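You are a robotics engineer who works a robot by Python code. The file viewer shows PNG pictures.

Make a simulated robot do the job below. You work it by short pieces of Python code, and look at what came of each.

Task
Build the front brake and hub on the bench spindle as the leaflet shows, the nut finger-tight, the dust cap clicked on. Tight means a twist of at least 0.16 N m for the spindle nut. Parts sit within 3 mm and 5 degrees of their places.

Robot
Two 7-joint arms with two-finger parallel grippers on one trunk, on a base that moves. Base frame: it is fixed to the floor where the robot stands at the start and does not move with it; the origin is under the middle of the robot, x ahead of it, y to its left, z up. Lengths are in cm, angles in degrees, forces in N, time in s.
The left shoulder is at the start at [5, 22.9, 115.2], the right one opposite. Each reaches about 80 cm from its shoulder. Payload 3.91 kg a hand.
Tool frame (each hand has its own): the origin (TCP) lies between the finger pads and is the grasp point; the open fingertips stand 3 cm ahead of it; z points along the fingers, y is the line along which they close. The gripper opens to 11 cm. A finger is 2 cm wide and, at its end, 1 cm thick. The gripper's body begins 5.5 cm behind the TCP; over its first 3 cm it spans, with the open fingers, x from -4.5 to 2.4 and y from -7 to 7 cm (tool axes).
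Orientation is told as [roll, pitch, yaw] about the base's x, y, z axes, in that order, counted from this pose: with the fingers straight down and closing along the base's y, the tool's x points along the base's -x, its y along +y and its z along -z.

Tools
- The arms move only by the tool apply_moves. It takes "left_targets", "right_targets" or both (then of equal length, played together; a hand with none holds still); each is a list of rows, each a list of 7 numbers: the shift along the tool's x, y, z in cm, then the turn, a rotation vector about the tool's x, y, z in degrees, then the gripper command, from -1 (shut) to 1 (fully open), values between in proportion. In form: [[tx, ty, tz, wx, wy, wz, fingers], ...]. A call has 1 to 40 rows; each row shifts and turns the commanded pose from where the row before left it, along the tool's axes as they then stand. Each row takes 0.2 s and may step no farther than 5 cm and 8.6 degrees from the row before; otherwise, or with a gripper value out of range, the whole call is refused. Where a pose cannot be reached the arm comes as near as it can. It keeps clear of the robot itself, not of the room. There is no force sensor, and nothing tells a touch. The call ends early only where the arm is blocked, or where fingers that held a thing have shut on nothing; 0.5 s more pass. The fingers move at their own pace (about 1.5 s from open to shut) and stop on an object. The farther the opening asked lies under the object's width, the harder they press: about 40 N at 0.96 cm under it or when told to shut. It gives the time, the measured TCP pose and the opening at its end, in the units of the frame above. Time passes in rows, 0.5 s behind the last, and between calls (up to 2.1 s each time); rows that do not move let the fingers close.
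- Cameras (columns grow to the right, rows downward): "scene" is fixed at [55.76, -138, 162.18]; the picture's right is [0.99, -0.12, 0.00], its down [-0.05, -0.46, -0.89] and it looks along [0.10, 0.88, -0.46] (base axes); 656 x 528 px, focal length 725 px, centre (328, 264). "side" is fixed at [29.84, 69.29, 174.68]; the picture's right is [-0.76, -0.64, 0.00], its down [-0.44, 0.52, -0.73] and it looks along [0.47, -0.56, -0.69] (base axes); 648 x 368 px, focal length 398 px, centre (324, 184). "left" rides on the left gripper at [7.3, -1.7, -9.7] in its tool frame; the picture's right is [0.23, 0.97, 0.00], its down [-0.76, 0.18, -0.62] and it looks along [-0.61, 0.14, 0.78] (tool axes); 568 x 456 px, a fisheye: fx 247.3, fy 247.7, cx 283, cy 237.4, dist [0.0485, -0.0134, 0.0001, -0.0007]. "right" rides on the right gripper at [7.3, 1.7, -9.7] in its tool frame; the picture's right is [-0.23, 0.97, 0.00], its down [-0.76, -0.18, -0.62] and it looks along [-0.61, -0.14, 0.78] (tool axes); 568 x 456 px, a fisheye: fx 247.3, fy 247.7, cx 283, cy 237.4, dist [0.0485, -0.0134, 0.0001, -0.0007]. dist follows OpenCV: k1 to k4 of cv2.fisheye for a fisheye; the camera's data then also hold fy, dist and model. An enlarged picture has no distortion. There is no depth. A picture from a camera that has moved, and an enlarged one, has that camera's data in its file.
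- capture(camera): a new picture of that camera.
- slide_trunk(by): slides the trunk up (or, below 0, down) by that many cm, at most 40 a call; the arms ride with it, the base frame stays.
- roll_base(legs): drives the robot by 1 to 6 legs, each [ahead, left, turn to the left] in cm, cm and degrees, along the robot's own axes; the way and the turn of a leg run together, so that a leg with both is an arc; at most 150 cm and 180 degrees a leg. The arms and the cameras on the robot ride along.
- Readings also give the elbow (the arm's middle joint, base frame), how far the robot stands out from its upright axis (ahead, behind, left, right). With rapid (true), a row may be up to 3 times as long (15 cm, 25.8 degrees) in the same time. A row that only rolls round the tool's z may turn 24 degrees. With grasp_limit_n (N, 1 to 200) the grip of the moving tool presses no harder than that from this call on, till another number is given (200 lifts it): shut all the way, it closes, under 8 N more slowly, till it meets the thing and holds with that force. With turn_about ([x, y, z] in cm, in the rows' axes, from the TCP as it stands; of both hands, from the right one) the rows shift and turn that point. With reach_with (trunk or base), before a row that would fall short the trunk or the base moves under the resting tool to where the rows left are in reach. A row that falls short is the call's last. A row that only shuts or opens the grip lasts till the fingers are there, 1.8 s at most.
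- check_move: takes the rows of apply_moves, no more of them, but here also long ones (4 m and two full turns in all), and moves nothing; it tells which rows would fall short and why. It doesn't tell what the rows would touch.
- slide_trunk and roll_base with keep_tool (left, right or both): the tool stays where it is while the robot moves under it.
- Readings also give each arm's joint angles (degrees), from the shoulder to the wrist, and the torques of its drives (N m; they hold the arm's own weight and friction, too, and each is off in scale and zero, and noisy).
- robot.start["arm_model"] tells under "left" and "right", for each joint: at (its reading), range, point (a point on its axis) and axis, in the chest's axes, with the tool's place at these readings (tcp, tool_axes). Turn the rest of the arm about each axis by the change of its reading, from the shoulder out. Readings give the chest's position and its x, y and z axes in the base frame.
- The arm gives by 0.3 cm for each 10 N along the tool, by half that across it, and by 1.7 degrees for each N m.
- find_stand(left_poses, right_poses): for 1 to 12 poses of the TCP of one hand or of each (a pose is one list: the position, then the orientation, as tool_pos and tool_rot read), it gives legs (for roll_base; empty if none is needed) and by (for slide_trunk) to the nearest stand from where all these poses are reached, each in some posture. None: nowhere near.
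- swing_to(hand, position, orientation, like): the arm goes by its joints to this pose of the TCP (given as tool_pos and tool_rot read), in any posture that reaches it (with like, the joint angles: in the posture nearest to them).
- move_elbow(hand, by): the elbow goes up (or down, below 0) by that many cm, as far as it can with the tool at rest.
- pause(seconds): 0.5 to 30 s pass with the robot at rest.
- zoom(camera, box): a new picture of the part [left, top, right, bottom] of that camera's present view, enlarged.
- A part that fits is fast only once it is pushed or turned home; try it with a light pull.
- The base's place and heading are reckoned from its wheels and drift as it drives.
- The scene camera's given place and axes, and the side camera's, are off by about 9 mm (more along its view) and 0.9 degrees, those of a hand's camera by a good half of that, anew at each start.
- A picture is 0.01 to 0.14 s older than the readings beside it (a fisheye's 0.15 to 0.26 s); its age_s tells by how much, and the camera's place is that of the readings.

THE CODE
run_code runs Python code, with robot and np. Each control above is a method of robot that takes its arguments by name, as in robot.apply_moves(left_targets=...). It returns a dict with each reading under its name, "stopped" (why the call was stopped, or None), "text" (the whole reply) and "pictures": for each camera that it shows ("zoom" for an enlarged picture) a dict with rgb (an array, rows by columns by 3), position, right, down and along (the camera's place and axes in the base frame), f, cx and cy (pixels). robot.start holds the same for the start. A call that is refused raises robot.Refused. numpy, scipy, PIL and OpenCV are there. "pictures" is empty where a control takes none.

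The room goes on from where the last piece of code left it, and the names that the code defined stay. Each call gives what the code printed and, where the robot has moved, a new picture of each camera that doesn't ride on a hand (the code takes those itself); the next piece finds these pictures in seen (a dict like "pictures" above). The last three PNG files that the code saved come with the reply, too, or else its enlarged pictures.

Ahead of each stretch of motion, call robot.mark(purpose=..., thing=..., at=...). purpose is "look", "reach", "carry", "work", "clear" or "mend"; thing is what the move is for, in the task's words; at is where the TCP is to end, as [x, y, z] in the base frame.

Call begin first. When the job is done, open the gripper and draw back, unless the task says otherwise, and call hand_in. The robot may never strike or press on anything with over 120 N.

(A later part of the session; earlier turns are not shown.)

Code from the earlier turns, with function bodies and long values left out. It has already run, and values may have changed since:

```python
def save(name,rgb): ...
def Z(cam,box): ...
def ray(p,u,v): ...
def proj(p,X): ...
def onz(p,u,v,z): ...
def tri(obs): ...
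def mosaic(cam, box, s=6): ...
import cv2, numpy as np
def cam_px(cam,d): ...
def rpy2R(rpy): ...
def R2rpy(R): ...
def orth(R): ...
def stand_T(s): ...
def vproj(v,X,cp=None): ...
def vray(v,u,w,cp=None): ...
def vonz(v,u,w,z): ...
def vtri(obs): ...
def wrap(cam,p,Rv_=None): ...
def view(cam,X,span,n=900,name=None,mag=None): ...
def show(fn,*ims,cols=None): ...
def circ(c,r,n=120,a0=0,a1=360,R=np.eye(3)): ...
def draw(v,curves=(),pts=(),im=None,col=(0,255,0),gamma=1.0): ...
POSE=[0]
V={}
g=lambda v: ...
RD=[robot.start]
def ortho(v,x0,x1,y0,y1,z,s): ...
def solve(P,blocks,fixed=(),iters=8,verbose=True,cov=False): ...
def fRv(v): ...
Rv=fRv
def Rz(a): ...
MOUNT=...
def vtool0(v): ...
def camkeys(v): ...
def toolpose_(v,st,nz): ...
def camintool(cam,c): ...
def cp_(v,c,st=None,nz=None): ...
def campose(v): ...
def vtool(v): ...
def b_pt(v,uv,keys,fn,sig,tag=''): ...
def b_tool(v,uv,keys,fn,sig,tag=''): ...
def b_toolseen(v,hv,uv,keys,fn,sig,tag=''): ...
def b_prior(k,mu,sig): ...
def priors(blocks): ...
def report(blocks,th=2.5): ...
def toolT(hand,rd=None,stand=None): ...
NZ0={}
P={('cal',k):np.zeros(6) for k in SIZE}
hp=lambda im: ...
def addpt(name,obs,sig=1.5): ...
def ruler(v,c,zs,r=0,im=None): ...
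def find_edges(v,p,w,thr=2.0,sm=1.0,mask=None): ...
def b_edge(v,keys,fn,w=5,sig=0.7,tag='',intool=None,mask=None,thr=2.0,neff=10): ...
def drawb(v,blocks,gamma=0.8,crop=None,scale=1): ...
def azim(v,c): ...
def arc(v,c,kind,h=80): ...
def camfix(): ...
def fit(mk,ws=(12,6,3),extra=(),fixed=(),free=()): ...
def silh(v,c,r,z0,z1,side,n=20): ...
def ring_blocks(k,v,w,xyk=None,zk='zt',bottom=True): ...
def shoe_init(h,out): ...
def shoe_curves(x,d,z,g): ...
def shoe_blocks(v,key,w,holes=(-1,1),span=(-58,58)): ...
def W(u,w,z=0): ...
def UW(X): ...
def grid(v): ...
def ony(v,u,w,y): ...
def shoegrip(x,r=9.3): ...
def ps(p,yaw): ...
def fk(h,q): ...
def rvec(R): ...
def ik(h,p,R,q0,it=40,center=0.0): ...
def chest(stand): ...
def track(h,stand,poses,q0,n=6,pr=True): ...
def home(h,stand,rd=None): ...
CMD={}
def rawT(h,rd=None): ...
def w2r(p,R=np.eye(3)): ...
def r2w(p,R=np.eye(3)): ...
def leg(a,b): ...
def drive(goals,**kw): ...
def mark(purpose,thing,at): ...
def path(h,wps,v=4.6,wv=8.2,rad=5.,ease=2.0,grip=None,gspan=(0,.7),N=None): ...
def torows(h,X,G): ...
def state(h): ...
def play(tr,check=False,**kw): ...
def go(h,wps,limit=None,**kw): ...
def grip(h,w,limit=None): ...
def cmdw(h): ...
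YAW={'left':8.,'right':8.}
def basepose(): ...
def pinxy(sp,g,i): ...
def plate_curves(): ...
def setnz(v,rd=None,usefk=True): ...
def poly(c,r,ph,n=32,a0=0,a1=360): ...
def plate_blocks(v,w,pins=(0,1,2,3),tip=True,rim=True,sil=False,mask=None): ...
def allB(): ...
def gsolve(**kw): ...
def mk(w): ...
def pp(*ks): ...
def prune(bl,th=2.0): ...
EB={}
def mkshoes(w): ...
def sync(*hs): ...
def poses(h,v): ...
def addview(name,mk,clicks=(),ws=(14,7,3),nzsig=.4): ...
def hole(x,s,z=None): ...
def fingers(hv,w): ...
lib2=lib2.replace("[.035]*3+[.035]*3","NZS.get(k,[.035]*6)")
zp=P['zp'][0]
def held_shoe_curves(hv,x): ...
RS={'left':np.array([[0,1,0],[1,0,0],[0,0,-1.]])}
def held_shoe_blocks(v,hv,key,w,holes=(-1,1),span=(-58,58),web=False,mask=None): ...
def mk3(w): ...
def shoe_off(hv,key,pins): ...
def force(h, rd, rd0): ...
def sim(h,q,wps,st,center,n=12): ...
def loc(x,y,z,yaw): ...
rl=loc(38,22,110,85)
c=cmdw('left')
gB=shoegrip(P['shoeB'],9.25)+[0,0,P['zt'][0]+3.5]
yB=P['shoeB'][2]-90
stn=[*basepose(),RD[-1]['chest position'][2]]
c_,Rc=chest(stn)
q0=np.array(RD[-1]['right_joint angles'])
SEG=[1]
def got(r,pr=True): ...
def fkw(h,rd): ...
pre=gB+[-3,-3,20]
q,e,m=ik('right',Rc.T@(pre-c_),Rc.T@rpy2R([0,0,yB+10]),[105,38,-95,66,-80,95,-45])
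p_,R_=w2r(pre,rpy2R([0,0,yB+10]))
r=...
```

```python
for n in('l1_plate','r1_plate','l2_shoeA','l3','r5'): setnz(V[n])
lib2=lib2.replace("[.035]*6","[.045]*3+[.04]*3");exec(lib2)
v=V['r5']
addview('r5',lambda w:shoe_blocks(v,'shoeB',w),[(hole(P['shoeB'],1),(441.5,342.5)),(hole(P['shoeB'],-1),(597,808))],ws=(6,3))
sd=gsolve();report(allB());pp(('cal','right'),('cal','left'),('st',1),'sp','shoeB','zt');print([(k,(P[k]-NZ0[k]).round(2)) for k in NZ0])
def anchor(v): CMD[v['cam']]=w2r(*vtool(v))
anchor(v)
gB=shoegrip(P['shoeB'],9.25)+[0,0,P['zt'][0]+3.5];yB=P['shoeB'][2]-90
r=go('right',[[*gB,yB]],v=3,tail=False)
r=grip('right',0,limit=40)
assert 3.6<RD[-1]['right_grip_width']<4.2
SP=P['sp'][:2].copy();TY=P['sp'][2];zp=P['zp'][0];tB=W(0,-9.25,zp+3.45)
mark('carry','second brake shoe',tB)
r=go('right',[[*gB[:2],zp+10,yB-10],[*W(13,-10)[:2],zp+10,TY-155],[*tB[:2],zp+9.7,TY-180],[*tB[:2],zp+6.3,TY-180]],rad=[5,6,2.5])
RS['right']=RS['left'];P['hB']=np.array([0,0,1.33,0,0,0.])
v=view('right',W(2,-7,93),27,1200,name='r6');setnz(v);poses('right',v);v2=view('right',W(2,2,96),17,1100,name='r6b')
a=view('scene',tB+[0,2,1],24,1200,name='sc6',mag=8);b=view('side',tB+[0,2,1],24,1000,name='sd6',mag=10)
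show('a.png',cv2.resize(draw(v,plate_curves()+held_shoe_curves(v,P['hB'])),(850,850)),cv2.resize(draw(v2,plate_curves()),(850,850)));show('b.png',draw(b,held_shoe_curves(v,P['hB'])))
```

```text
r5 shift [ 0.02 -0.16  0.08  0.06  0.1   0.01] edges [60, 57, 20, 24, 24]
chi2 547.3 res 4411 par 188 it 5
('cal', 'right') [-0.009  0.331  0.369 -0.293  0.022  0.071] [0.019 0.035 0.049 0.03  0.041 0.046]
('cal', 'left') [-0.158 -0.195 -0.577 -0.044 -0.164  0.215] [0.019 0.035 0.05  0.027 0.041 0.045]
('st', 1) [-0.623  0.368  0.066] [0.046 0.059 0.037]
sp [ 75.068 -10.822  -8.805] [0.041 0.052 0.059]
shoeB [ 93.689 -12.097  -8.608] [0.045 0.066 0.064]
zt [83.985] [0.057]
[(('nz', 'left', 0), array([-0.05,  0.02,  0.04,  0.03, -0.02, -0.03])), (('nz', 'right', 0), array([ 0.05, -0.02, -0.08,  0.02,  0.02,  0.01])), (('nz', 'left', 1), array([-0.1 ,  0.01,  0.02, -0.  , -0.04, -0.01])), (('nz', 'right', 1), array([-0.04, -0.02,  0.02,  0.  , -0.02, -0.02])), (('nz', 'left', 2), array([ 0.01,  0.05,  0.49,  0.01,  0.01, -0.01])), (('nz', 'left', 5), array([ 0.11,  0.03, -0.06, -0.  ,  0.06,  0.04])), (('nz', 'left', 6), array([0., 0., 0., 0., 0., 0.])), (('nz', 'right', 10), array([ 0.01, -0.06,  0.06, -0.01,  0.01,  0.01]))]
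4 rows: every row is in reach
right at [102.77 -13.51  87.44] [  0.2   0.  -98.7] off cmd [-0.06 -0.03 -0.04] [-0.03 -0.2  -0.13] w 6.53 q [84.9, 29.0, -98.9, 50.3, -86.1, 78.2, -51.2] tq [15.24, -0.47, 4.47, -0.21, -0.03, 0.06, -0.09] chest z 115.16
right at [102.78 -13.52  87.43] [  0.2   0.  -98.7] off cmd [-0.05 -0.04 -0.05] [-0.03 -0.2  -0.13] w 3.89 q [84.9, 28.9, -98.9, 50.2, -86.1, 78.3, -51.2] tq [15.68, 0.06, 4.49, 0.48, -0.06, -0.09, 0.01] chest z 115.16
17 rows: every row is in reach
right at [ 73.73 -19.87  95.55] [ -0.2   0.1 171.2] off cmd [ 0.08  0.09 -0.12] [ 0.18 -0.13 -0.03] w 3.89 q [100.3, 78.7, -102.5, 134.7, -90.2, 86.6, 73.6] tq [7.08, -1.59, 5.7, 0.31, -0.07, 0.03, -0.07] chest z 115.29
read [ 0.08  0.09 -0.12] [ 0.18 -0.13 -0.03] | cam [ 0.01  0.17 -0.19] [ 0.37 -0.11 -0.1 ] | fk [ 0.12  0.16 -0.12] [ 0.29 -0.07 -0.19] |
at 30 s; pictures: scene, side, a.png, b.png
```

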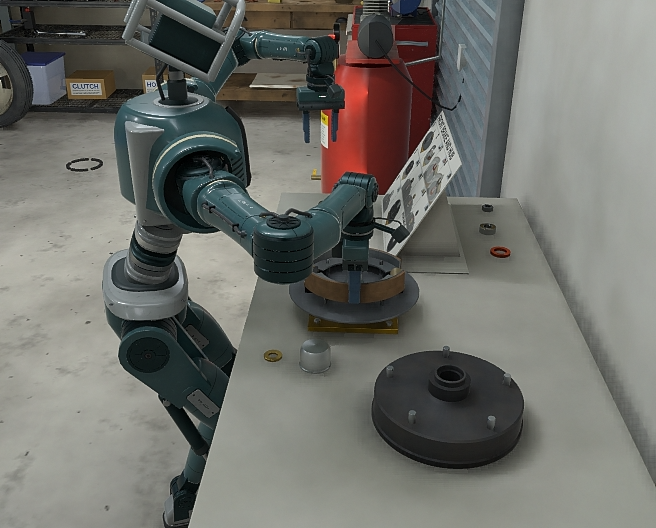

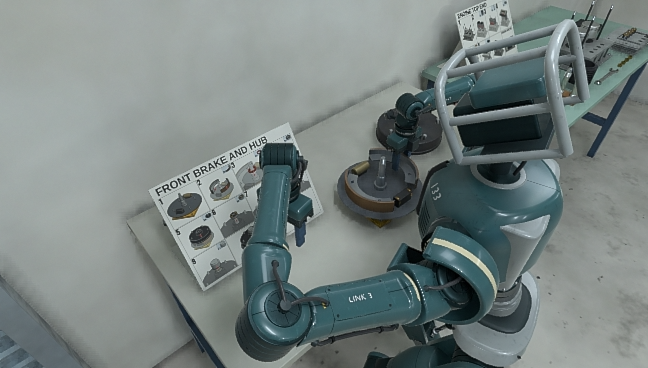

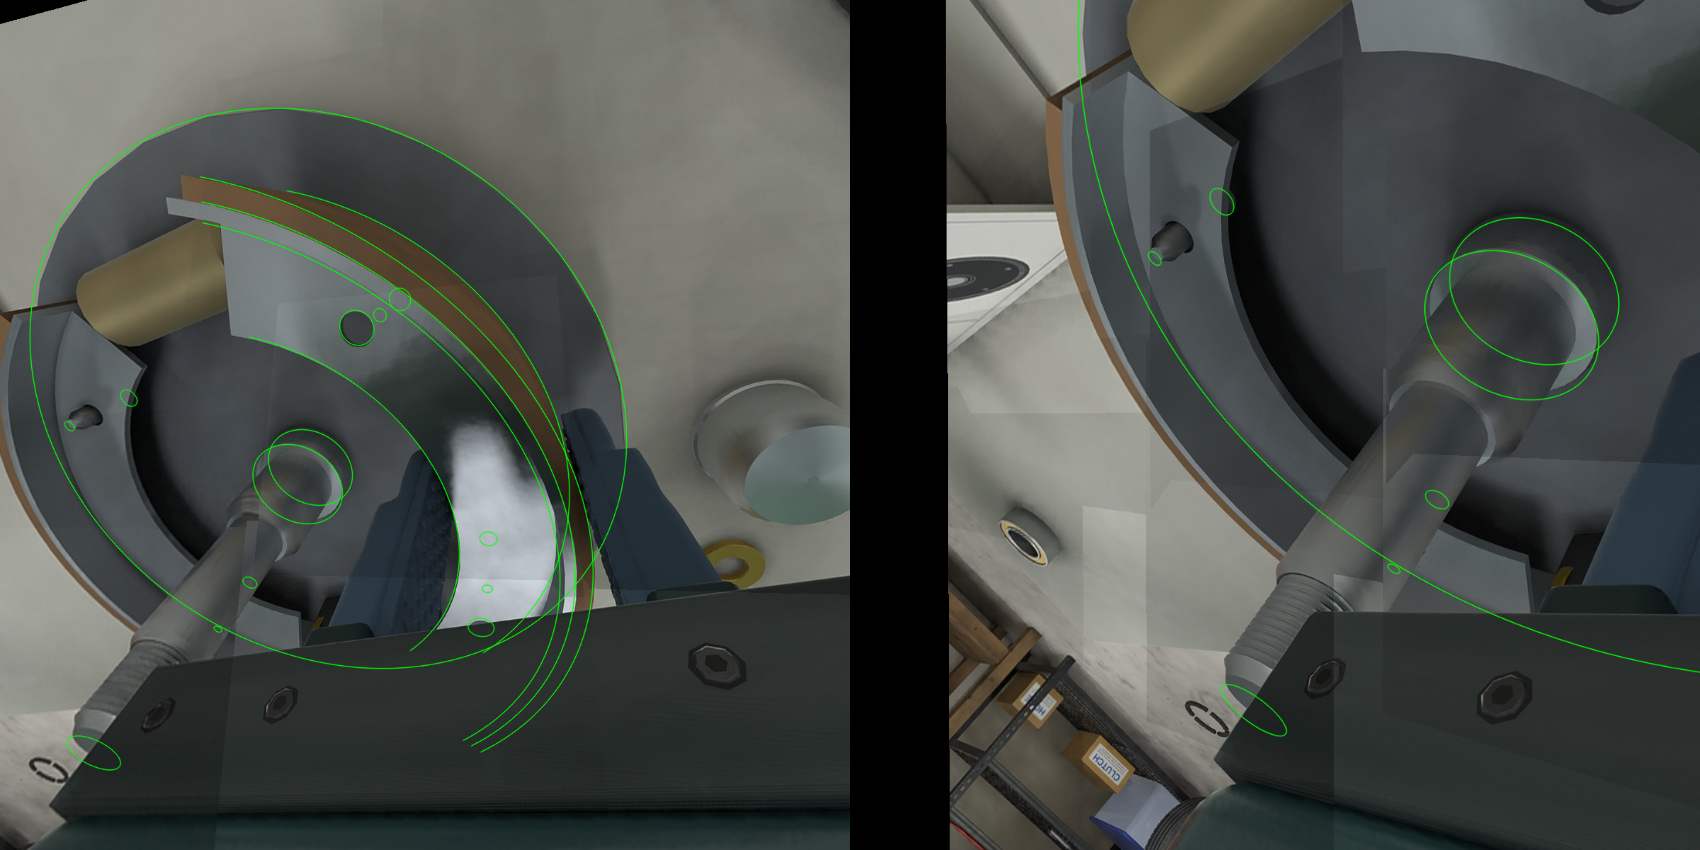

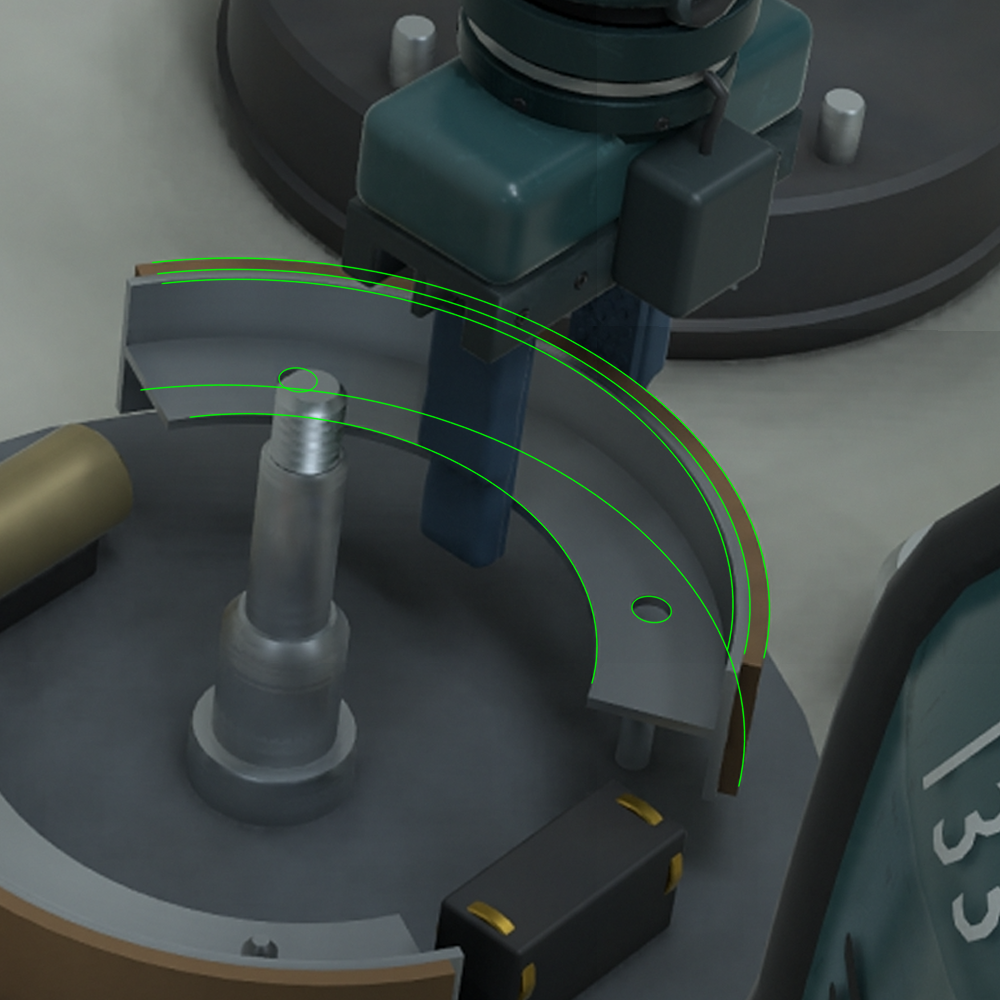

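```python
v=V['r6'];v2=V['r6b']
hB0=[b_prior('hB',[0,0,1.33,0,0,0],[.3,.1,.3,1,1,1])]
P['shl']=np.array([2.0,1.4])
def shoulder(v,w,h=80): return [b_edge(v,['sp','zp','shl'],lambda s,z,d,a=arc(v,P['sp'],'near',h):circ([s[0],s[1],z[0]+d[1]],d[0],30,*a),w,tag='shoulder')]
def mk6(w): return held_shoe_blocks(v,v,'hB',w,(1,),(-10,58),(5,58))+held_shoe_blocks(V['sc6'],v,'hB',w,())+held_shoe_blocks(V['sd6'],v,'hB',w,(-1,))+plate_blocks(v,w,(),False,(-95,20))+plate_blocks(v2,w,(1,),False,False)+shoulder(v2,w,60)+shoulder(V['l3b'],w,60)+shoulder(V['r1_plate'],w)+shoulder(V['l1_plate'],w)
k=('nz','right',POSE[0])
for it in range(2):
    EB['r6'],_=fit(mk6,ws=(6,3),extra=hB0+[b_prior(k,NZ0[k],.1)],fixed=[q for q in P if q not in(k,'hB','shl')],free=[k]);EB['r6']+=hB0
    sd=gsolve()
report(allB());pp(('cal','right'),('st',1),'sp','zt','zp','hB','shl');print(P[k]-NZ0[k])
o=shoe_off(v,'hB',((1,3),(-1,2)))
show('a.png',drawb(v,EB['r6'],scale=.6),drawb(V['sc6'],EB['r6'],scale=.7))
```

```text
chi2 690.0 res 4959 par 202 it 4
chi2 678.3 res 4954 par 202 it 3
('cal', 'right') [-0.009  0.325  0.354 -0.344  0.023  0.043] [0.018 0.034 0.047 0.028 0.039 0.044]
('st', 1) [-0.601  0.373  0.088] [0.045 0.057 0.036]
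sp [ 75.09  -10.819  -8.802] [0.041 0.052 0.058]
zt [83.969] [0.055]
zp [89.339] [0.057]
hB [-0.034 -0.04   1.393  0.528 -0.105  0.056] [0.019 0.016 0.056 0.106 0.05  0.073]
shl [1.922 1.361] [0.005 0.018]
[-0.005  0.002  0.062  0.082  0.076  0.064]
hole-pin [0.054 0.199 2.742]
hole-pin [0.058 0.218 2.77 ]
tilt [ 0.005 -0.9   57.293]
at 30 s; pictures: a.png
```

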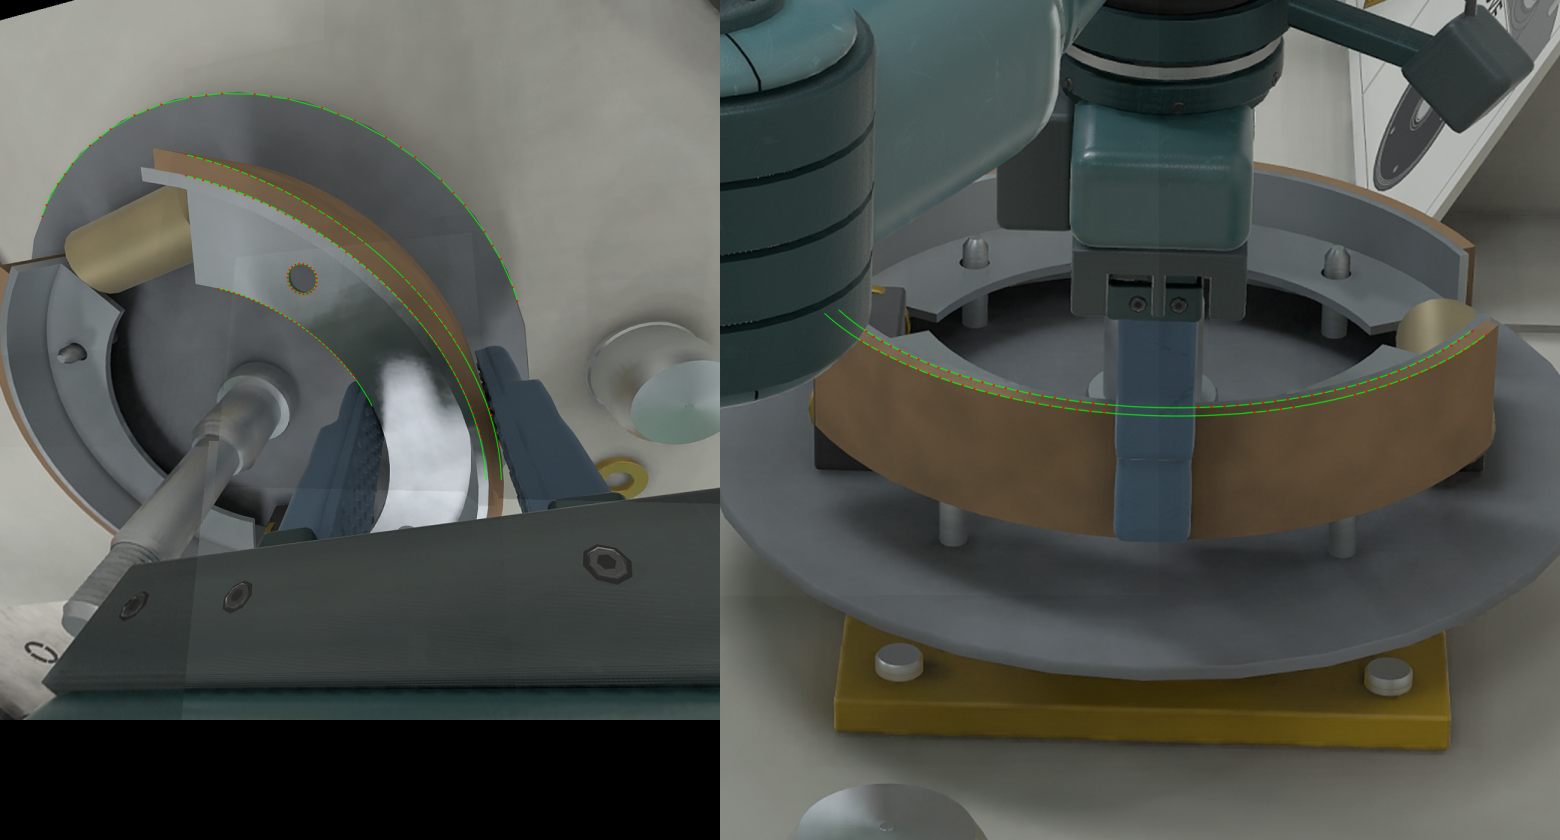

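```python
def wp(h,p,R,near=None):
    e=R2rpy(R);y=YAW[h] if near is None else near
    return np.array([*p,y+((e[2]-y+180)%360-180),e[0],e[1]])
anchor(v);x=P['hB'].copy();x[3:5]*=.6
SP=P['sp'][:2].copy();TY=P['sp'][2];zp=P['zp'][0]
Rt=Rz(TY-90)@(Rv(x[3:])@RS['right']).T;pt=W(0,-9.25,zp+2.15)-Rt@x[:3]
print(cmdw('right'),wp('right',pt,Rt));rd0=RD[-1]
r=go('right',[wp('right',pt+[0,0,2.15],Rt),wp('right',pt-[0,0,.3],Rt)],v=.7,rad=.3,ease=1)
print(force('right',RD[-1],rd0))
a=view('side',W(0,-3,91),26,1100,name='sd7',mag=10)
seatA=[*P['sp'][:2],P['sp'][2]+90];seatB=[*P['sp'][:2],P['sp'][2]-90]
b=view('right',W(5.6,-6.7,92),8,600)
show('a.png',draw(a,shoe_curves(seatB,P['shd'],P['zp'][0],P['ping'])),b)
```

```text
[  73.753  -19.808   95.599 -188.848   -0.361   -0.038] [  73.702  -19.997   92.882 -188.746    0.317    0.063]
8 rows: every row is in reach
right at [ 73.77 -20.    92.89] [  0.2   0.1 171.1] off cmd [ 0.07 -0.    0.31] [ 0.11 -0.05 -0.17] w 3.89 q [96.3, 78.6, -104.5, 134.3, -95.0, 83.2, 73.6] tq [4.55, -0.57, 3.28, 0.0, -0.32, 0.1, -0.26] chest z 115.3
[-0.7  1.2 10. ]
at 32 s; pictures: scene, side, a.png
```

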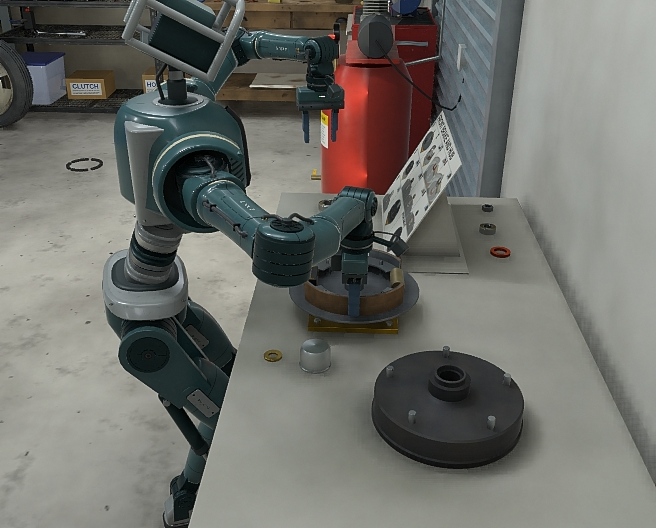

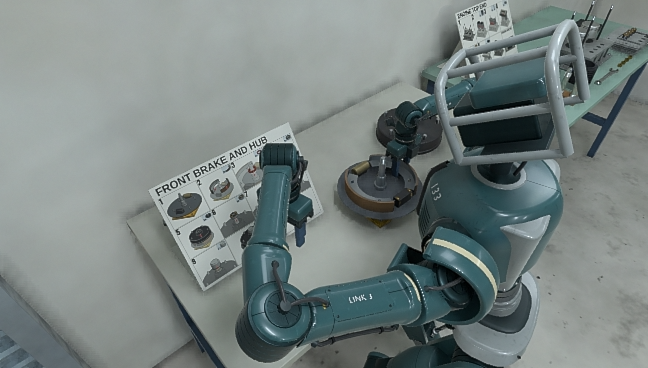

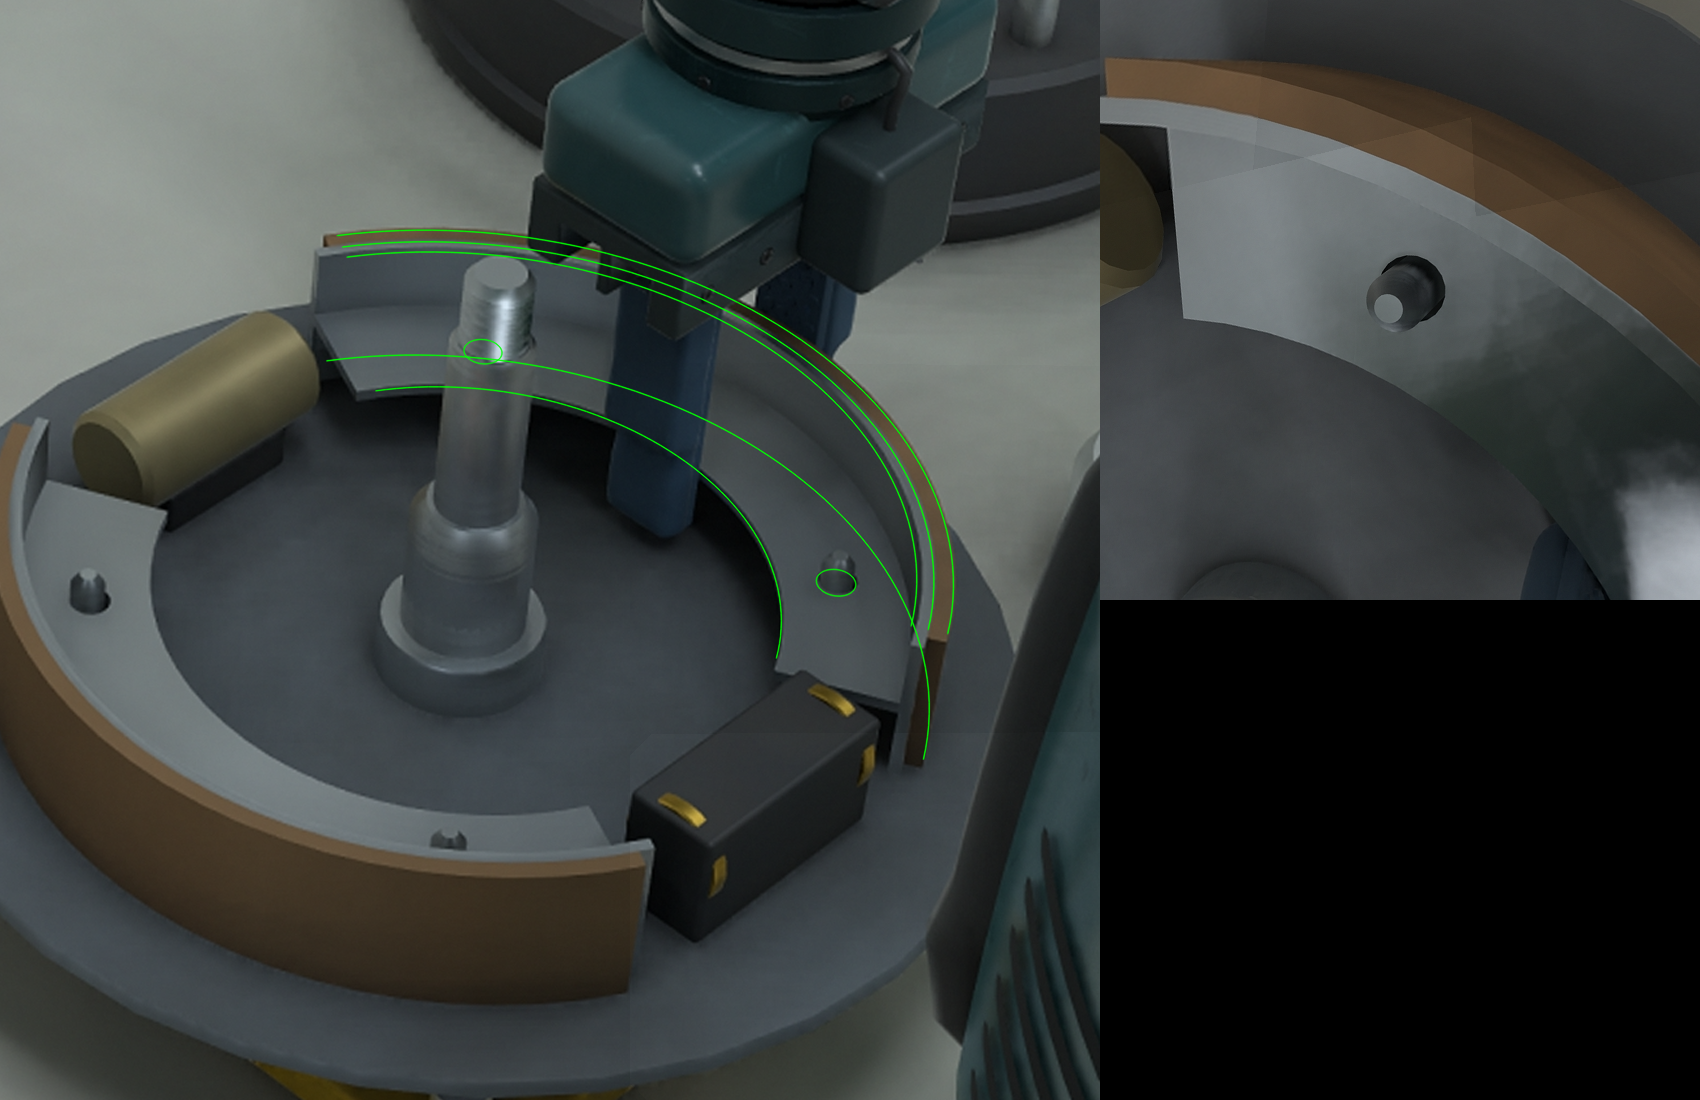

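```python
lib7=r'''
def UWZ(X):
    X=np.atleast_2d(X);return (X-[*SP,0])@Rz(TY)
def d_box(q,lo,hi): return np.linalg.norm(np.maximum(np.maximum(np.array(lo)-q,q-np.array(hi)),0),axis=1)
def d_leaf(q):
    pg=np.array([[6.8,84],[26.3,84],[24.8,85],[21,105],[22.8,110.3],[22,110.6]],np.float32)
    d2=np.array([max(0,-cv2.pointPolygonTest(pg,(float(a),float(b)),True)) for a,b in q[:,[0,2]]])
    return np.hypot(d2,np.maximum(np.maximum(17.3-q[:,1],q[:,1]-59.5),0))
def d_cyl(q,u,w,r,z): return np.hypot(np.maximum(np.hypot(q[:,0]-u,q[:,1]-w)-r,0),np.maximum(q[:,2]-z,0))
OBST={'wall':lambda q:48.2-q[:,0],'door':lambda q:d_box(q,[41,98,0],[60,300,250]),'leaf':d_leaf,'table':lambda q:d_box(q,[-22,-65,78],[46,64.5,84]),'spindle':lambda q:d_cyl(q,0,0,1,101.1),'plate':lambda q:d_cyl(q,0,0,12,95.3)}
def spheres(h,q,st):
    c,Rc=chest(st);x,R,pts,_=fk(h,q);S=[]
    for a,b,ra,rb in((pts[1],pts[3],5.5,5),(pts[3],pts[5],5,4.5)):
        for s in np.linspace(0,1,8): S.append([*(a+(b-a)*s),ra+(rb-ra)*s])
    S+=[[*pts[3],6.5],[*pts[1],11],[*pts[5],5]]
    for p,r in(([0,0,-13],4.5),([0,5,-7.5],3.2),([0,-5,-7.5],3.2),([-2.5,0,-8],3),([8.3,MOUNT[h][0][1],-10.8],2.6),([0,4,1],1.5),([0,-4,1],1.5)): S.append([*(x+R@p),r])
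    S=np.array(S);S[:,:3]=c+S[:,:3]@Rc.T;return S
def body(st):
    c,Rc=chest(st);dz=st[3]-115.2
    S=np.array([[-2,s*12,96+dz,13] for s in(-1,1)]+[[-6,s*11,81,10] for s in(-1,1)]+[[5,0,115+dz,15],[-15,0,120+dz,16]],float);S[:,:3]=[c[0],c[1],0]+S[:,:3]@Rc.T;return S
def clear(S):
    q=UWZ(S[:,:3]);return {k:float((f(q)-S[:,3]).min()) for k,f in OBST.items()}
def mins(a,b): return {k:min(a.get(k,99),b[k]) for k in b}
def fmt(d,th=15): return {k:round(x,1) for k,x in d.items() if x<th}
def w6(x): return np.array(list(x)+[0,0][:6-len(x)],float)
def sim(h,q,wps,st,n=8,pr=True):
    c,Rc=chest(st)
    for a,b in zip(wps,wps[1:]):
        a=w6(a);b=w6(b);cl={};me=0;mm=99
        for s in np.linspace(0,1,n+1)[1:]:
            x=a+(b-a)*s;q,e,m=ik(h,Rc.T@(x[:3]-c),Rc.T@rpy2R([x[4],x[5],x[3]]),q,it=15);me=max(me,e);mm=min(mm,m);cl=mins(cl,clear(spheres(h,q,st)))
        if pr: print('  ',h,'q',q.round(0),'err %.1f marg %.0f'%(me,mm),'elbow',UWZ(c+Rc@fk(h,q)[2][3])[0].round(0),fmt(cl))
    return q
def poseof(h,q,st,yl):
    c,Rc=chest(st);x,R,_,_=fk(h,q);return wp(h,c+Rc@x,Rc@R,yl+st[2])
def ST_(u,w,hd,z=115.2): return [*W(u,w)[:2],TY+hd,z]
def simdrive(qs,sts):
    for a,b in zip(sts,sts[1:]):
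        l=np.array(leg(a,b));x=np.array(a,float);cl={};n=16
        for i in range(n):
            x[:2]+=Rz(x[2]+l[2]/n/2)[:2,:2]@l[:2]/n;x[2]+=l[2]/n
            cl=mins(cl,clear(np.vstack([spheres(h,q,x) for h,q in qs.items()]+[body(x)])))
        print('   leg',l.round(0),fmt(cl,20))
def tilted(base,yaw,d,hc,th=28.):
    R=rpy2R([0,th,yaw]);f=Rz(yaw)@[-1,0,0]
    return np.array([*(np.array(base)-d*f+[0,0,hc]-R@[-1,0,3]),yaw,0,th])
def up(x,dz): return w6(x)+[0,0,dz,0,0,0]
'''
open('lib7.py','w').write(lib7);exec(lib7)
zt=P['zt'][0]
P[('dim','seal')]=np.array([2.39,1.555,.68]);P[('xy','seal')]=vonz(V['S1'],1503,426,zt+.7)[:2]
bl,_=fit(lambda w:ring_blocks('seal',V['sc_seal'],w,bottom=False),ws=(20,10,5),fixed=['zt',('dim','seal')]);print(P[('xy','seal')],UW(P[('xy','seal')]))
show('a.png',draw(V['sc_seal'],[circ([*P[('xy','seal')],zt+h],r) for r in(2.4,1.55) for h in(0,.7)]))
stn=[*basepose(),115.2];ql=RD[-1]['left_joint angles']
rr=loc(36,-22,110,-180)
qr=sim('right',RD[-1]['right_joint angles'],[cmdw('right'),up(cmdw('right'),12),rr],stn)
for u,w,hd in((-10,92,-90),(-5,95,-85),(-12,88,-80),(-8,90,-70)):
    st=ST_(u,w,hd);print(u,w,hd)
    simdrive({'left':ql,'right':qr},[stn,ST_(-44,70,-10),st])
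    g=tilted([*P[('xy','seal')],zt],TY+90,.35,.05)
    sim('left',ql,[poseof('left',ql,st,85),[*W(33,58,108),TY+40,0,12],up(g,9),g],st)
    g=tilted([*P[('xy','brgI')],zt],TY+hd-160,.5,.2)
    sim('right',qr,[poseof('right',qr,st,-180),up(g,9),g],st)
```

```text
[114.346  12.267] [35.26  28.821]
   right q [110.  77. -93. 132. -75. 100.  74.] err 0.0 marg 9 elbow [-10. -37. 118.] {'table': 7.6, 'spindle': 0.1, 'plate': -1.5}
   right q [113.  57. -89. 120. -69. 101.  65.] err 0.0 marg 13 elbow [ -3. -30. 123.] {'spindle': 2.9, 'plate': 7.4}
-10 92 -90
   leg [ -1.  62. -28.] {'leaf': 18.8, 'table': 7.4, 'spindle': 6.4, 'plate': 12.2}
   leg [  5.  44. -80.] {'wall': 4.6, 'door': 8.0, 'leaf': 4.8, 'table': 15.0}
   left q [ 130.   94. -106.  113.  -77.  103.  -27.] err 0.0 marg 12 elbow [ 44.  87. 115.] {'wall': -2.3, 'door': 4.6, 'leaf': -1.5}
   left q [ 104.   55. -119.   66.  -80.   50.   10.] err 0.0 marg 20 elbow [ 37.  68. 119.] {'wall': -2.2, 'door': 6.1, 'leaf': 4.8, 'table': 9.8}
   left q [  93.   52. -119.   61.  -79.   39.    9.] err 0.0 marg 28 elbow [ 36.  66. 115.] {'wall': 4.5, 'leaf': 3.8, 'table': 0.8}
   right q [  99.   17. -102.  124. -117.   77.   92.] err 0.0 marg 16 elbow [-40.  57. 119.] {'leaf': 13.8, 'table': 9.9}
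   right q [  89.   15. -112.  120. -132.   73.   96.] err 0.0 marg 21 elbow [-39.  57. 114.] {'leaf': 9.9, 'table': 0.9}
-5 95 -85
   leg [ -1.  62. -28.] {'leaf': 18.8, 'table': 7.4, 'spindle': 6.4, 'plate': 12.2}
   leg [  9.  49. -75.] {'wall': -2.1, 'door': 1.6, 'leaf': -0.9, 'table': 14.0}
   left q [ 125.   77. -108.  111.  -73.   91.  -20.] err 0.0 marg 21 elbow [ 49.  87. 120.] {'wall': -6.9, 'door': 4.5, 'leaf': -1.5}
   left q [  98.   38. -113.   54.  -79.   51.   11.] err 0.0 marg 30 elbow [ 38.  68. 118.] {'wall': -6.4, 'door': 5.9, 'leaf': 4.8, 'table': 9.8}
   left q [  88.   35. -114.   49.  -79.   43.    9.] err 0.0 marg 33 elbow [ 37.  67. 113.] {'wall': 3.9, 'door': 12.5, 'leaf': 3.8, 'table': 0.8}
   right q [  96.   36. -101.  130. -118.   74.   79.] err 0.0 marg 14 elbow [-42.  61. 118.] {'leaf': 13.9, 'table': 9.9}
   right q [  86.   34. -109.  125. -135.   69.   83.] err 0.0 marg 15 elbow [-41.  60. 112.] {'leaf': 10.0, 'table': 0.9}
-12 88 -80
   leg [ -1.  62. -28.] {'leaf': 18.8, 'table': 7.4, 'spindle': 6.4, 'plate': 12.2}
   leg [ 11.  38. -70.] {'wall': 3.6, 'door': 7.0, 'leaf': 1.9, 'table': 12.2}
   left q [ 127.   85. -107.  111.  -73.   97.  -32.] err 0.0 marg 18 elbow [ 42.  88. 117.] {'wall': -0.7, 'door': 3.0, 'leaf': -1.5}
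   left q [ 101.   45. -115.   63.  -78.   50.    6.] err 0.0 marg 25 elbow [ 36.  68. 119.] {'wall': -0.6, 'door': 5.0, 'leaf': 4.8, 'table': 9.8}
   left q [  90.   43. -116.   59.  -78.   41.    5.] err 0.0 marg 31 elbow [ 35.  67. 114.] {'wall': 4.7, 'leaf': 3.8, 'table': 0.8}
   right q [  99.   23. -102.  135. -119.   80.   97.] err 0.0 marg 8 elbow [-39.  49. 119.] {'leaf': 14.1, 'table': 9.9}
   right q [  88.   21. -114.  131. -137.   76.  101.] err 0.0 marg 9 elbow [-38.  48. 113.] {'leaf': 10.2, 'table': 0.9}
-8 90 -70
   leg [ -1.  62. -28.] {'leaf': 18.8, 'table': 7.4, 'spindle': 6.4, 'plate': 12.2}
   leg [ 15.  40. -60.] {'wall': -1.8, 'door': -0.4, 'leaf': 2.1, 'table': 10.3}
   left q [ 120.   63. -107.  105.  -69.   86.  -29.] err 0.0 marg 21 elbow [ 45.  89. 123.] {'wall': -3.4, 'door': 2.5, 'leaf': 3.8}
   left q [  95.   20. -110.   44.  -74.   53.    1.] err 0.0 marg 35 elbow [ 34.  68. 117.] {'wall': -2.9, 'door': 4.9, 'leaf': 4.8, 'table': 9.8}
   left q [  85.   17. -110.   37.  -74.   46.   -2.] err 0.0 marg 35 elbow [ 32.  67. 112.] {'wall': 4.7, 'leaf': 3.8, 'table': 0.8}
   right q [  96.   50. -102.  144. -122.   77.   82.] err 2.2 marg 0 elbow [-42.  50. 117.] {'leaf': 14.3, 'table': 9.8}
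   right q [  82.   48. -112.  142. -144.   73.   85.] err 2.0 marg 0 elbow [-41.  50. 112.] {'leaf': 10.7, 'table': 0.9}
at 32 s; pictures: a.png
```

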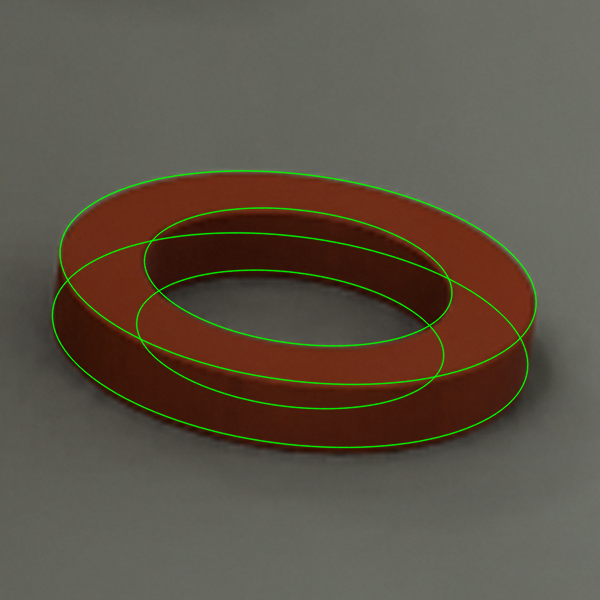

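```python
rl=[*loc(44,14,119,125),0,14]
ql2=sim('left',ql,[cmdw('left'),rl],stn)
for u,w,hd in((-12,92,-85),(-15,90,-85),(-16,88,-80),(-10,96,-85)):
    st=ST_(u,w,hd);print(u,w,hd)
    simdrive({'left':ql2,'right':qr},[stn,ST_(-44,66,-15),st])
    g=tilted([*P[('xy','seal')],zt],TY+90,.35,.05)
    sim('left',ql2,[poseof('left',ql2,st,125),[*W(35.5,34,118),TY+90,0,28],up(g,9),g],st)
    g=tilted([*P[('xy','brgI')],zt],TY+hd-160,.5,.2)
    sim('right',qr,[poseof('right',qr,st,-180),up(g,9),g],st)
```

```text
left q [ 130.   41. -102.   98.  -59.   87.    3.] err 0.0 marg 21 elbow [-28.  56. 131.] {}
-12 92 -85
   leg [ -4.  58. -33.] {'leaf': 18.4, 'table': 7.6, 'spindle': 6.4, 'plate': 12.2}
   leg [  1.  44. -70.] {'wall': 10.2, 'door': 15.3, 'leaf': 11.9, 'table': 14.3}
   left q [ 123.   48. -111.   56.  -75.   77.    2.] err 0.0 marg 29 elbow [ 34.  72. 127.] {'wall': 4.5, 'leaf': 5.5}
   left q [  99.   46. -114.   55.  -76.   51.    2.] err 0.0 marg 33 elbow [ 34.  68. 118.] {'wall': 4.5, 'leaf': 4.4, 'table': 9.8}
   left q [  88.   43. -114.   50.  -74.   42.   -1.] err 0.0 marg 33 elbow [ 33.  67. 114.] {'wall': 4.7, 'leaf': 3.8, 'table': 0.8}
   right q [  98.   20. -102.  125. -117.   77.   91.] err 0.0 marg 15 elbow [-40.  55. 119.] {'leaf': 13.9, 'table': 9.9}
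   right q [  88.   18. -111.  121. -132.   72.   95.] err 0.0 marg 19 elbow [-39.  54. 114.] {'leaf': 10.0, 'table': 0.9}
-15 90 -85
   leg [ -4.  58. -33.] {'leaf': 18.4, 'table': 7.6, 'spindle': 6.4, 'plate': 12.2}
   leg [  0.  40. -70.] {'wall': 13.2, 'door': 18.0, 'leaf': 13.0, 'table': 14.5}
   left q [ 124.   52. -111.   57.  -75.   78.   -1.] err 0.0 marg 29 elbow [ 33.  72. 126.] {'wall': 4.5, 'leaf': 5.4}
   left q [ 100.   51. -114.   57.  -75.   51.   -1.] err 0.0 marg 33 elbow [ 33.  68. 118.] {'wall': 4.5, 'leaf': 4.4, 'table': 9.8}
   left q [  88.   48. -114.   52.  -73.   42.   -4.] err 0.0 marg 33 elbow [ 32.  67. 114.] {'wall': 4.7, 'leaf': 3.8, 'table': 0.8}
   right q [ 100.   12. -102.  123. -116.   78.   96.] err 0.0 marg 15 elbow [-39.  52. 120.] {'leaf': 13.9, 'table': 9.9}
   right q [  90.   10. -112.  119. -131.   74.  101.] err 0.0 marg 21 elbow [-38.  52. 114.] {'leaf': 10.0, 'table': 0.9}
-16 88 -80
   leg [ -4.  58. -33.] {'leaf': 18.4, 'table': 7.6, 'spindle': 6.4, 'plate': 12.2}
   leg [  3.  37. -65.] {'wall': 12.5, 'door': 17.4, 'leaf': 12.0, 'table': 13.0}
   left q [ 122.   47. -110.   55.  -73.   77.   -3.] err 0.0 marg 29 elbow [ 32.  72. 126.] {'wall': 4.5, 'leaf': 5.5}
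   left q [  98.   45. -113.   55.  -74.   52.   -3.] err 0.0 marg 34 elbow [ 32.  68. 118.] {'wall': 4.5, 'leaf': 4.4, 'table': 9.8}
   left q [  88.   43. -112.   50.  -72.   43.   -7.] err 0.0 marg 34 elbow [ 31.  67. 113.] {'wall': 4.7, 'leaf': 3.8, 'table': 0.8}
   right q [ 100.   15. -102.  129. -117.   79.   98.] err 0.0 marg 12 elbow [-39.  48. 120.] {'leaf': 14.1, 'table': 9.9}
   right q [  90.   13. -113.  124. -133.   75.  103.] err 0.0 marg 16 elbow [-37.  48. 114.] {'leaf': 10.2, 'table': 0.9}
-10 96 -85
   leg [ -4.  58. -33.] {'leaf': 18.4, 'table': 7.6, 'spindle': 6.4, 'plate': 12.2}
   leg [ -1.  48. -70.] {'wall': 8.2, 'door': 12.4, 'leaf': 11.4, 'table': 14.9}
   left q [ 118.   38. -111.   43.  -72.   76.   -2.] err 0.0 marg 29 elbow [ 33.  72. 127.] {'wall': 4.5, 'leaf': 5.4}
   left q [  95.   35. -111.   40.  -72.   54.   -3.] err 0.0 marg 35 elbow [ 32.  68. 117.] {'wall': 4.5, 'leaf': 4.4, 'table': 9.8}
   left q [  84.   32. -109.   32.  -69.   46.   -8.] err 0.0 marg 30 elbow [ 30.  67. 112.] {'wall': 4.7, 'leaf': 3.8, 'table': 0.8}
   right q [  97.   26. -101.  122. -117.   74.   82.] err 0.0 marg 19 elbow [-41.  59. 118.] {'leaf': 13.9, 'table': 9.9}
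   right q [  87.   24. -109.  118. -131.   69.   86.] err 0.0 marg 23 elbow [-41.  59. 113.] {'leaf': 10.0, 'table': 0.9}
at 32 s; pictures: none, as the robot has not moved
```

```python
def body(st):
    c,Rc=chest(st);dz=st[3]-115.2
    S=np.array([[-2,s*12,96+dz,13] for s in(-1,1)]+[[-6,s*11,81,10] for s in(-1,1)]+[[13,s*11,45,9] for s in(-1,1)]+[[5,0,115+dz,15],[-15,0,120+dz,16]],float);S[:,:3]=[c[0],c[1],0]+S[:,:3]@Rc.T;return S
OBST['tleg']=lambda q:np.minimum(d_box(q,[-21,57,0],[-16,62.5,80]),d_box(q,[-21,57,0],[45,62.5,45]))
st2=ST_(-14,91,-85)
simdrive({'left':ql2,'right':qr},[stn,ST_(-53,62,-5),st2])
mark('clear','second brake shoe',rr)
r=grip('right',5.6)
sync('left');c=cmdw('right')
t={'right':path('right',[[c[0],c[1],zp+13,c[3]],rr],rad=3.5,tail=False),'left':path('left',[rl],tail=False)}
if play(t,check=True): play(t)
```

```text
leg [ -8.  54. -23.] {'leaf': 19.8, 'table': 7.6, 'spindle': 6.4, 'plate': 4.2, 'tleg': 8.2}
   leg [  8.  52. -80.] {'wall': 12.2, 'door': 17.4, 'leaf': 14.7, 'table': 16.8, 'tleg': 5.6}
right at [ 73.75 -20.09  92.52] [  0.7   0.1 171. ] off cmd [ 0.04 -0.09 -0.06] [-0.38  0.02 -0.27] w 5.59 q [95.9, 78.2, -104.9, 134.3, -95.8, 83.1, 74.1] tq [5.99, -1.76, 4.79, 1.19, -0.12, 0.17, 0.0] chest z 115.28
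8 rows: every row is in reach
right at [ 77.03 -12.23 109.79] [   0.4   -0.1 -171.5] off cmd [-0.15 -0.24 -0.21] [-0.41  0.04 -0.35] w 5.59 q [115.2, 57.5, -91.5, 120.5, -68.3, 100.3, 65.0] tq [8.94, -2.12, 5.31, -1.7, -0.11, 0.11, -0.11] chest z 115.27
left at [ 79.69  24.87 119.04] [ -0.1  13.8 133.5] off cmd [0.13 0.06 0.04] [ 0.21  0.07 -0.32] w 5.6 q [130.3, 40.2, -101.8, 97.6, -58.5, 86.8, 1.9] tq [12.04, -2.68, 5.55, -2.38, -0.07, -0.1, -0.05] chest z 115.27
at 35 s; pictures: scene, side
```

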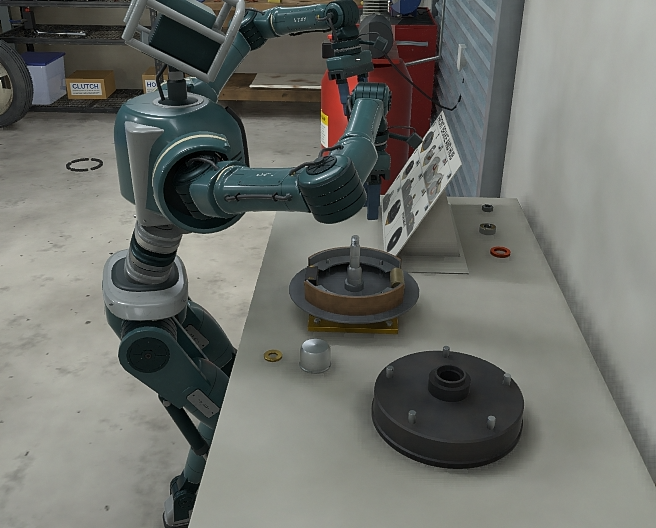

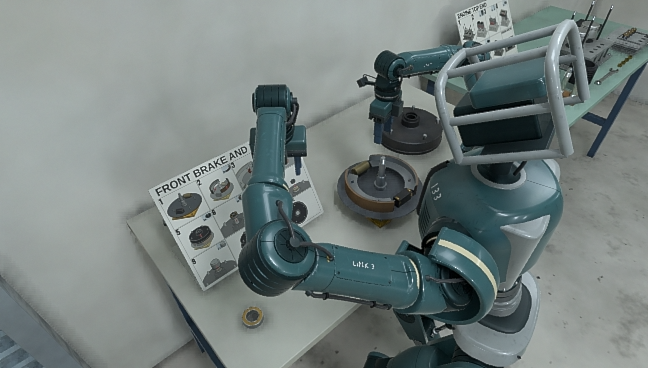

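```python
a=view('right',W(0,0,92),30,800);b=view('scene',W(0,0,92),30,800)
show('a.png',a,draw(b,shoe_curves(seatB,P['shd'],P['zp'][0],P['ping'])[3:5]+shoe_curves(seatA,P['shd'],P['zp'][0],P['ping'])[3:4]))
ql=RD[-1]['left_joint angles'];qr=RD[-1]['right_joint angles']
mid=ST_(-54,64,-8)
simdrive({'left':ql,'right':qr},[stn,mid,st2])
mark('reach','seal',poseof('left',ql,st2,125))
r=drive([mid[:3],st2[:3]]);print(r['text']);print(st2)
```

```text
leg [-11.  56. -26.] {'table': 7.8, 'spindle': 6.3, 'plate': 4.4, 'tleg': 8.7}
   leg [  9.  51. -77.] {'wall': 12.3, 'door': 17.7, 'leaf': 15.0, 'table': 17.0, 'tleg': 5.8}
legs [[-10.8  56.4 -25.6]
 [  8.6  51.4 -77. ]]
STOPPED stopped in leg 2: the robot was blocked (the scanner: something stands in the base's way); the commanded pose is now the measured one
time: 47.5
left_tool_pos: [87.77, 47.09, 119.12]
left_tool_rot: [-0.1, 13.9, 58.4]
left_grip_width: 5.6
left_joint angles: [130.3, 40.2, -101.7, 97.6, -58.5, 86.8, 2.2]
left_joint torques: [12.54, -2.87, 5.32, -2.18, 0.0, -0.1, 0.0]
left_elbow: [105.13, 76.48, 130.86]
right_tool_pos: [51.12, 40.15, 109.83]
right_tool_rot: [0.3, -0.1, 113.1]
right_grip_width: 5.59
right_joint angles: [115.2, 57.5, -91.6, 120.5, -68.3, 100.3, 65.1]
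right_joint torques: [8.88, -2.57, 5.15, -1.51, -0.07, 0.11, -0.03]
right_elbow: [21.74, 43.07, 123.15]
trunk travel left (down, up): [-37.2, 13.1]
robot x, y, heading: [57.37, 81.92, -66.5]
stands out: [50.6, 29.5, 48.1, 54.0]
chest position: [57.28, 81.92, 115.15]
chest axes: [[0.3993, -0.9168, 0.0], [0.9168, 0.3993, 0.0], [0.0, 0.0, 1.0]]
stopped in leg 2: the robot was blocked (the scanner: something stands in the base's way); the commanded pose is now the measured one
time: 47.5
left_tool_pos: [87.77, 47.09, 119.12]
left_tool_rot: [-0.1, 13.9, 58.4]
left_grip_width: 5.6
left_joint angles: [130.3, 40.2, -101.7, 97.6, -58.5, 86.8, 2.2]
left_joint torques: [12.54, -2.87, 5.32, -2.18, 0.0, -0.1, 0.0]
left_elbow: [105.13, 76.48, 130.86]
right_tool_pos: [51.12, 40.15, 109.83]
right_tool_rot: [0.3, -0.1, 113.1]
right_grip_width: 5.59
right_joint angles: [115.2, 57.5, -91.6, 120.5, -68.3, 100.3, 65.1]
right_joint torques: [8.88, -2.57, 5.15, -1.51, -0.07, 0.11, -0.03]
right_elbow: [21.74, 43.07, 123.15]
trunk travel left (down, up): [-37.2, 13.1]
robot x, y, heading: [57.37, 81.92, -66.5]
stands out: [50.6, 29.5, 48.1, 54.0]
chest position: [57.28, 81.92, 115.15]
chest axes: [[0.3993, -0.9168, 0.0], [0.9168, 0.3993, 0.0], [0.0, 0.0, 1.0]]
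stopped in leg 2: the robot was blocked (the scanner: something stands in the base's way); the commanded pose is now the measured one
[np.float64(75.18041644592779), np.float64(81.25131755622184), np.float64(-93.80215832202695), 115.2]
at 47 s; pictures: scene, side, a.png
```

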